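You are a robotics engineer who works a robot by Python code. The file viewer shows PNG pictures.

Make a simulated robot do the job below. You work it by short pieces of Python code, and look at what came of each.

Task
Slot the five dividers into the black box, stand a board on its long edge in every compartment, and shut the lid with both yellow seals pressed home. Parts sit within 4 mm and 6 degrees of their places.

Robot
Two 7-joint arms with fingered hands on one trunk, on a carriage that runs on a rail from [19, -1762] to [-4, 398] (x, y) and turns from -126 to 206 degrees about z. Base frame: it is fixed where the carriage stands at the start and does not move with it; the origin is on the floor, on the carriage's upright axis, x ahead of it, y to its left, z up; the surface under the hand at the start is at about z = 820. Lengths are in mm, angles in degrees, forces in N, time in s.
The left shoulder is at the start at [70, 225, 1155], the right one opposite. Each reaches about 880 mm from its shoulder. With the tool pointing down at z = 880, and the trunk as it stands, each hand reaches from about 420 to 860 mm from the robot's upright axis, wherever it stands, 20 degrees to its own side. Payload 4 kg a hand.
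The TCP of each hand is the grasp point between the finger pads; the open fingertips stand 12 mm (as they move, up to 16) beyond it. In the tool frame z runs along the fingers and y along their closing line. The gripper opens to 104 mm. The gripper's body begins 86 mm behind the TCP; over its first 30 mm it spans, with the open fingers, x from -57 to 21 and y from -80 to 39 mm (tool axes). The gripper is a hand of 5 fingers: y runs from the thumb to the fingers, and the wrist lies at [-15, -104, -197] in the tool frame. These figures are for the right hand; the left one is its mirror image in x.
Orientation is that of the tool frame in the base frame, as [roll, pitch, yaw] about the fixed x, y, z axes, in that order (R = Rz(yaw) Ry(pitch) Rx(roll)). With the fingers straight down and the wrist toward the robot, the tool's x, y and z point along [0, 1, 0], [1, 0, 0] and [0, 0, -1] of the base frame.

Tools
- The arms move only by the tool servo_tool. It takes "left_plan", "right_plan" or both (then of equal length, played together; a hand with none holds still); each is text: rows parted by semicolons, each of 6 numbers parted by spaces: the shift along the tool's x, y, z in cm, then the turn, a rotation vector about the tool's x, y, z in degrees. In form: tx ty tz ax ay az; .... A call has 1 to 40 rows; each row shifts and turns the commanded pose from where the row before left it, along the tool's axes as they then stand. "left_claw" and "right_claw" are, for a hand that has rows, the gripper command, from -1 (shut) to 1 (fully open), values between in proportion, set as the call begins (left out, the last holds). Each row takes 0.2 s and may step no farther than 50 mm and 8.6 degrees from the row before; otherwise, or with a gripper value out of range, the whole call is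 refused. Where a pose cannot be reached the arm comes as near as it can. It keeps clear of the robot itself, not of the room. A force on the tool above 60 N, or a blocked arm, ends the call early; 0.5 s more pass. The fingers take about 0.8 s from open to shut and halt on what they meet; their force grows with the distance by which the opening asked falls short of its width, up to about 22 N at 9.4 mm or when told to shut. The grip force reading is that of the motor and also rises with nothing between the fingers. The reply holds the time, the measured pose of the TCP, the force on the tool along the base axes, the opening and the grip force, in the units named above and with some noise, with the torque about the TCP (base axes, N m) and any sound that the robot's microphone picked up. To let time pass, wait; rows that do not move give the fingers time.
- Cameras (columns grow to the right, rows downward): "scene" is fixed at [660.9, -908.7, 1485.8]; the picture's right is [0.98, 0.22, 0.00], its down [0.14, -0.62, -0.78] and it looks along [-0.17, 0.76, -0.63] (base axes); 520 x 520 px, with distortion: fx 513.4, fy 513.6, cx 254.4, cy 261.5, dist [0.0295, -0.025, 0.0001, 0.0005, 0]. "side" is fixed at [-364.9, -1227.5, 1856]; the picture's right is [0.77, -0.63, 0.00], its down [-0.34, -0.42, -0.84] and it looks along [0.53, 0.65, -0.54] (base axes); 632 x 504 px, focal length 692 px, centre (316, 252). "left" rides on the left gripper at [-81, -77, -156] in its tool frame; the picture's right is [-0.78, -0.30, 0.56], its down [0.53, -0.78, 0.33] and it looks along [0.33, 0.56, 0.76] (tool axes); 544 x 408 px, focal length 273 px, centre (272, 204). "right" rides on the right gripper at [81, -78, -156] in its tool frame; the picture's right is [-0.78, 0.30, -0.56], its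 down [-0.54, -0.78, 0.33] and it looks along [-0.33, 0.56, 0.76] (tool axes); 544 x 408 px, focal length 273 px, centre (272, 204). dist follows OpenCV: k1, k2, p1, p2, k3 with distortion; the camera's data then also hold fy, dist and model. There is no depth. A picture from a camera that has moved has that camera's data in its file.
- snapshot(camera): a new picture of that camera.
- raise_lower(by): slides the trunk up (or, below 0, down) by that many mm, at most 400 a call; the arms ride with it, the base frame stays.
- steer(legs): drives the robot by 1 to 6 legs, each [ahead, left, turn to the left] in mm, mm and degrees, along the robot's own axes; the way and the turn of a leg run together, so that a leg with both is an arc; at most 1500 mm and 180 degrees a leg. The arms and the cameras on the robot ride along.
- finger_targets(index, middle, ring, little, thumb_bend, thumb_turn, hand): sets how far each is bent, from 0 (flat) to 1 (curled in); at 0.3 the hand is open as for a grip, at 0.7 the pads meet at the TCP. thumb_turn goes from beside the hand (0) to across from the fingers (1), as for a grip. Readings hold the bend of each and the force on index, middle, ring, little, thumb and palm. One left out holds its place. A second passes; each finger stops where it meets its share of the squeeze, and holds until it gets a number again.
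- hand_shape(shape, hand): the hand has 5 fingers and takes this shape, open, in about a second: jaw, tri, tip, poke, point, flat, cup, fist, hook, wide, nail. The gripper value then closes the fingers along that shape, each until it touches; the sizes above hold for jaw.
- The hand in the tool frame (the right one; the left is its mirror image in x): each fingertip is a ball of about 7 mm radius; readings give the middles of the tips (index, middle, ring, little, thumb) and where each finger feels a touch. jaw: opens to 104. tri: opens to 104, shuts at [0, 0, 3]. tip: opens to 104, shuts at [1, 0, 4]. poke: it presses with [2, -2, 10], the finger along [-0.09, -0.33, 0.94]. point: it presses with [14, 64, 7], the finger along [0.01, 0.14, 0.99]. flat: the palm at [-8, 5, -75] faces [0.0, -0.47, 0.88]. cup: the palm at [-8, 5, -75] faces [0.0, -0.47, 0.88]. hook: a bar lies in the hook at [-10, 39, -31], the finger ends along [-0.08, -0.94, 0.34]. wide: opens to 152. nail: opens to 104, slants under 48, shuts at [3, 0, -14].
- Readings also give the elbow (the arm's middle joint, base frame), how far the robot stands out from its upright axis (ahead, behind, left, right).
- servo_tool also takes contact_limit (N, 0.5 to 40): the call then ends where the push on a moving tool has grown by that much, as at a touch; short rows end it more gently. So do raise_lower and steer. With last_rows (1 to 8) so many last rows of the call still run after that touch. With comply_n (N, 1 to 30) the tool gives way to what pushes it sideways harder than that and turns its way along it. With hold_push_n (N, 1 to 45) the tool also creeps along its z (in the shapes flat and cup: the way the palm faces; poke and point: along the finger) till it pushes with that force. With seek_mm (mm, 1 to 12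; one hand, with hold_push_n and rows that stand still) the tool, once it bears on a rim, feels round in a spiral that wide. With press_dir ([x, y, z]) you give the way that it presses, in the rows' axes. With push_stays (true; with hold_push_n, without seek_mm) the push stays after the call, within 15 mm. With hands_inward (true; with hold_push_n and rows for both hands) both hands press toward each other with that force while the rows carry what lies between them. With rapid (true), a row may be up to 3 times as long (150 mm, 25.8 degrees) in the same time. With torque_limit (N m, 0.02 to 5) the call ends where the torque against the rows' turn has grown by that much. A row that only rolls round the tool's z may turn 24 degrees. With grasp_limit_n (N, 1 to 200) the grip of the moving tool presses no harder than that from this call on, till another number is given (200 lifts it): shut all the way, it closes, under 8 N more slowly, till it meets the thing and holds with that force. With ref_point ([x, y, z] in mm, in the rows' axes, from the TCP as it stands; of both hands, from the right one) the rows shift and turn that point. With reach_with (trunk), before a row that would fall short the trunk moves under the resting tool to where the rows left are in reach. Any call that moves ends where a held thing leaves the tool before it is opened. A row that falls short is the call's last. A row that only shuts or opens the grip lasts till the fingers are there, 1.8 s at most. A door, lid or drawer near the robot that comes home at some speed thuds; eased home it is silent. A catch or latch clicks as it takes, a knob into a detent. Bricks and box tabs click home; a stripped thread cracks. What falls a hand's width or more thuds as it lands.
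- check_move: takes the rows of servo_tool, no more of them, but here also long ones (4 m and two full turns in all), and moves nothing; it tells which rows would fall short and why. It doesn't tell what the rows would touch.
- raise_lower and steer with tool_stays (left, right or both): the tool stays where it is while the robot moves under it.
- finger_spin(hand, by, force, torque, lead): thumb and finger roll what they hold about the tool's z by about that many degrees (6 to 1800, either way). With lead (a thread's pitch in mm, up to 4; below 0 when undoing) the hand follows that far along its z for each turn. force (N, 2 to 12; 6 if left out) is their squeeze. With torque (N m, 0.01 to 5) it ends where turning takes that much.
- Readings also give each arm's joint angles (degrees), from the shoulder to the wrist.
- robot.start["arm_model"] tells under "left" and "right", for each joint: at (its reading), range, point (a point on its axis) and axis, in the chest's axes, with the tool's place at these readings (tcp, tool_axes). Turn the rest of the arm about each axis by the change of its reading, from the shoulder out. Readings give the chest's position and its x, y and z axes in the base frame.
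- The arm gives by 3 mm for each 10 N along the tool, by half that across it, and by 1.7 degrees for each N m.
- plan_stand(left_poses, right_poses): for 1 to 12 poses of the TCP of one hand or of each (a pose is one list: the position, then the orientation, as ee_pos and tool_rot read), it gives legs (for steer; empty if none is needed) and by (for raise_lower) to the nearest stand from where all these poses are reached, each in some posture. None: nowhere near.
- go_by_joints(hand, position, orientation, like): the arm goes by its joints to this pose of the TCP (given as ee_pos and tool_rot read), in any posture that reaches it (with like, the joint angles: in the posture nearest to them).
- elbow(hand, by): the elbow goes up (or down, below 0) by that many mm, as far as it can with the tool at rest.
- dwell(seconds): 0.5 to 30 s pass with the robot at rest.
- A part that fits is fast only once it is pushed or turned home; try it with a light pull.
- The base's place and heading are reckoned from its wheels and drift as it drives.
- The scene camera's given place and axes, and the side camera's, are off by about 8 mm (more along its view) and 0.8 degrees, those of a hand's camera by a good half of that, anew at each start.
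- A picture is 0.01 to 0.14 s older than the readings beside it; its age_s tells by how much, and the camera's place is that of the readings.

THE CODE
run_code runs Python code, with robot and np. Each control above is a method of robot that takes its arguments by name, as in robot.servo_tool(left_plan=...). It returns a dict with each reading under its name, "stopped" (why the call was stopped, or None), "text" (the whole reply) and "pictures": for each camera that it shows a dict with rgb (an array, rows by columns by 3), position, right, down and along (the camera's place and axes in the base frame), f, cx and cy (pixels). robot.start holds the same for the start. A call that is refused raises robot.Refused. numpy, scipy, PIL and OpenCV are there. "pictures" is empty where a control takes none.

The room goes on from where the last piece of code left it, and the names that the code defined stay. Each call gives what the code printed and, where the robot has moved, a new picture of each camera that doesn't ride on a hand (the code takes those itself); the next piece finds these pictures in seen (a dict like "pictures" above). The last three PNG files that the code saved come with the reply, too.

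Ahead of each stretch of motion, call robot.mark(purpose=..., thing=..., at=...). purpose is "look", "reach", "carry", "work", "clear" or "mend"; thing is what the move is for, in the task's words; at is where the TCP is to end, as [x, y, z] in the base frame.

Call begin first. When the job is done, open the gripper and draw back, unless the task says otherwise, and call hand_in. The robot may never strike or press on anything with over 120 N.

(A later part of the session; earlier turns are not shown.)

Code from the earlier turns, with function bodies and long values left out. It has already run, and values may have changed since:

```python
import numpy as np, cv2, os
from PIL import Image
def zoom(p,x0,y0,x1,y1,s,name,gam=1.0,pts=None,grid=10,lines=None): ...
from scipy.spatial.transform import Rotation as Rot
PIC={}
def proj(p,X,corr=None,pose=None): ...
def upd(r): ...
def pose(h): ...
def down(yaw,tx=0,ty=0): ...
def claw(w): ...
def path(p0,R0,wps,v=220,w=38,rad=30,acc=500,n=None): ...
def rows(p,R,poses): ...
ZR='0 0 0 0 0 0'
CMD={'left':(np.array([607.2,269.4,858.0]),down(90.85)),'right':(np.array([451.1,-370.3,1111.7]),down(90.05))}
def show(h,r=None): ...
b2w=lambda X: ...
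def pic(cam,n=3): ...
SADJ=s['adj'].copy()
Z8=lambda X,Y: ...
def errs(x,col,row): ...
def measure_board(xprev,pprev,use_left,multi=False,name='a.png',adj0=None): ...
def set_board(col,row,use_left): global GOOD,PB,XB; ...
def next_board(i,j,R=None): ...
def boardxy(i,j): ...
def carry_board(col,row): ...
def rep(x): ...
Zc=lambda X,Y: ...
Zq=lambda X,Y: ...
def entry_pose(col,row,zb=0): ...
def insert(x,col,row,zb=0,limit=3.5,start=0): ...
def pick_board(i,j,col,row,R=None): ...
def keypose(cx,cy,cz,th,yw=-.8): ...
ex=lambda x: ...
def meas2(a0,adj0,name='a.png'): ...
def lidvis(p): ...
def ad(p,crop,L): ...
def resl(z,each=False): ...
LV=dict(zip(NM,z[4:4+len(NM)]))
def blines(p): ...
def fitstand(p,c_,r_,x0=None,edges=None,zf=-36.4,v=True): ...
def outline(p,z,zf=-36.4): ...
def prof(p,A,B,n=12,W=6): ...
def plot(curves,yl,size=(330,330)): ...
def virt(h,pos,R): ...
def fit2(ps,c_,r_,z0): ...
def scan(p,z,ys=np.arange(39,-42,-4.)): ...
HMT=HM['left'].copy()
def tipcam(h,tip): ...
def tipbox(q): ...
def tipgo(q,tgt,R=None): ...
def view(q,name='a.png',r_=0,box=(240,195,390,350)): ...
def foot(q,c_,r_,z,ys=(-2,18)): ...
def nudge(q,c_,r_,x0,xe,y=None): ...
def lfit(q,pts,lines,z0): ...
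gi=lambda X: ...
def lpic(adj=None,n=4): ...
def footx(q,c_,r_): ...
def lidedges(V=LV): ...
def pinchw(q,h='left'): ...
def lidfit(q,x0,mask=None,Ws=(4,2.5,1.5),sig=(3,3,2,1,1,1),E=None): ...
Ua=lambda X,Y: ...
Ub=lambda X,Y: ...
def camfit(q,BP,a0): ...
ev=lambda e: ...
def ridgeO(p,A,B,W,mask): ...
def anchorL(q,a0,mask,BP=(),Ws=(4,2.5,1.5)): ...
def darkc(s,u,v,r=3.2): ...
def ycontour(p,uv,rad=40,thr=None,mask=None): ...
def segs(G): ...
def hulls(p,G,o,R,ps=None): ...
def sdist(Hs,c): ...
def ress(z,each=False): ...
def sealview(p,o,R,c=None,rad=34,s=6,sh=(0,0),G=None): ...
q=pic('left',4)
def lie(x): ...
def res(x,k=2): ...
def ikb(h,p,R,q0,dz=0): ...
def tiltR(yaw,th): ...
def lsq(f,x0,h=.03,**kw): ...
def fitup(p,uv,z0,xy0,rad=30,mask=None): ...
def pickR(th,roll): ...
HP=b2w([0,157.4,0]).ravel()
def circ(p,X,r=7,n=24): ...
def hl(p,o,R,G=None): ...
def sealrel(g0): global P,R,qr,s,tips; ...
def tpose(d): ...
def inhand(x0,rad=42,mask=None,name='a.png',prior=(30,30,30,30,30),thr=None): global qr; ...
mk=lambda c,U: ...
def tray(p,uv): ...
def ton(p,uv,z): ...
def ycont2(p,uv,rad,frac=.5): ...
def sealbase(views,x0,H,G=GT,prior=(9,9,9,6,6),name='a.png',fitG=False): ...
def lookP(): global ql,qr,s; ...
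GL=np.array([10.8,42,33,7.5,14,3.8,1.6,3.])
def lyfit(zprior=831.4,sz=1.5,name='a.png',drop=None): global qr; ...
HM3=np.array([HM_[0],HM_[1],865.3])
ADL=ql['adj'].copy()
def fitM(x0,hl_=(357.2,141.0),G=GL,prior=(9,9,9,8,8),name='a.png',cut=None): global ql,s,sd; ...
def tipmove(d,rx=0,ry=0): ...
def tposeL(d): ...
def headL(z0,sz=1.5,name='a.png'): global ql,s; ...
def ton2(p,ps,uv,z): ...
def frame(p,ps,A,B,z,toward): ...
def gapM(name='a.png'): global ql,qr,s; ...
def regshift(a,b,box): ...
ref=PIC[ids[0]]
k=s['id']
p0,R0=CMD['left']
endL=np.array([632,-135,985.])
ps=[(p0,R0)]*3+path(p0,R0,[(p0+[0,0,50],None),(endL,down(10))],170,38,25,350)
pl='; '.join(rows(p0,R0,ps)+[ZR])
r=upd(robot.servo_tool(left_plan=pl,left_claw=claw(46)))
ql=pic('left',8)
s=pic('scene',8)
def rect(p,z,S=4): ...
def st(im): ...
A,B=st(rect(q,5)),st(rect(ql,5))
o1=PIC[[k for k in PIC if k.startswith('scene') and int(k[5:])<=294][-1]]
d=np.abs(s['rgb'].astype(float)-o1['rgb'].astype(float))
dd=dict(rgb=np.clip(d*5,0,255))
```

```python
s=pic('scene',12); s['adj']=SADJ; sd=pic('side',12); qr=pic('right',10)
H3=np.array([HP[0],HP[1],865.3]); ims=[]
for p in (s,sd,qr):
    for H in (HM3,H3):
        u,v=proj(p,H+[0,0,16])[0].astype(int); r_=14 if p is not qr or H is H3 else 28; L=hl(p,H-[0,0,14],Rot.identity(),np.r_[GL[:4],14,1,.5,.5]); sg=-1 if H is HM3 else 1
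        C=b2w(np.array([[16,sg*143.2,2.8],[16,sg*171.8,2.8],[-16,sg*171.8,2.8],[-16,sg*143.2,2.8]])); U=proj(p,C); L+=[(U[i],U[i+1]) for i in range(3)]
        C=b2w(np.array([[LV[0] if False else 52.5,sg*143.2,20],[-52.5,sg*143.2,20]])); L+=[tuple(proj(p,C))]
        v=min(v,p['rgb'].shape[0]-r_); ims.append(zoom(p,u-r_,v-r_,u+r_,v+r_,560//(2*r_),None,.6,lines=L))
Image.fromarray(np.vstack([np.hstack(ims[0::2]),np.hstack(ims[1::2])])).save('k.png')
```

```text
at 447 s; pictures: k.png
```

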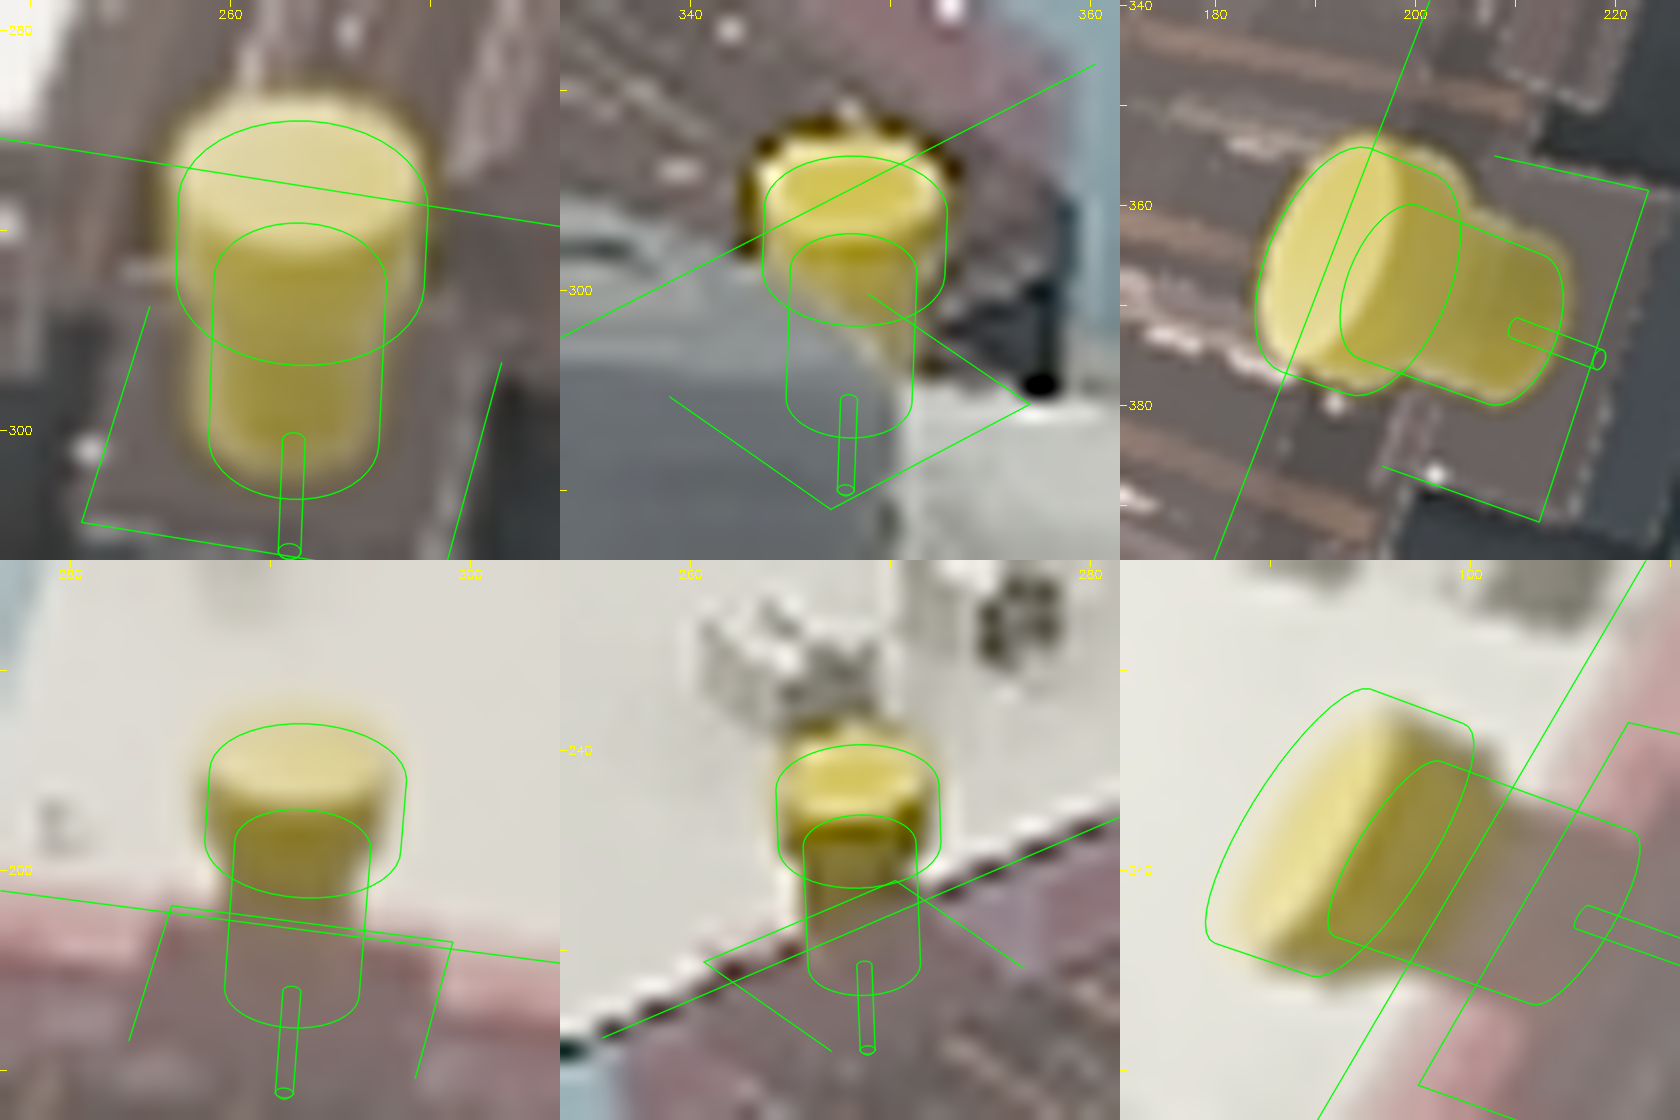

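Request:
hand_in()

```text
Handed in.
```

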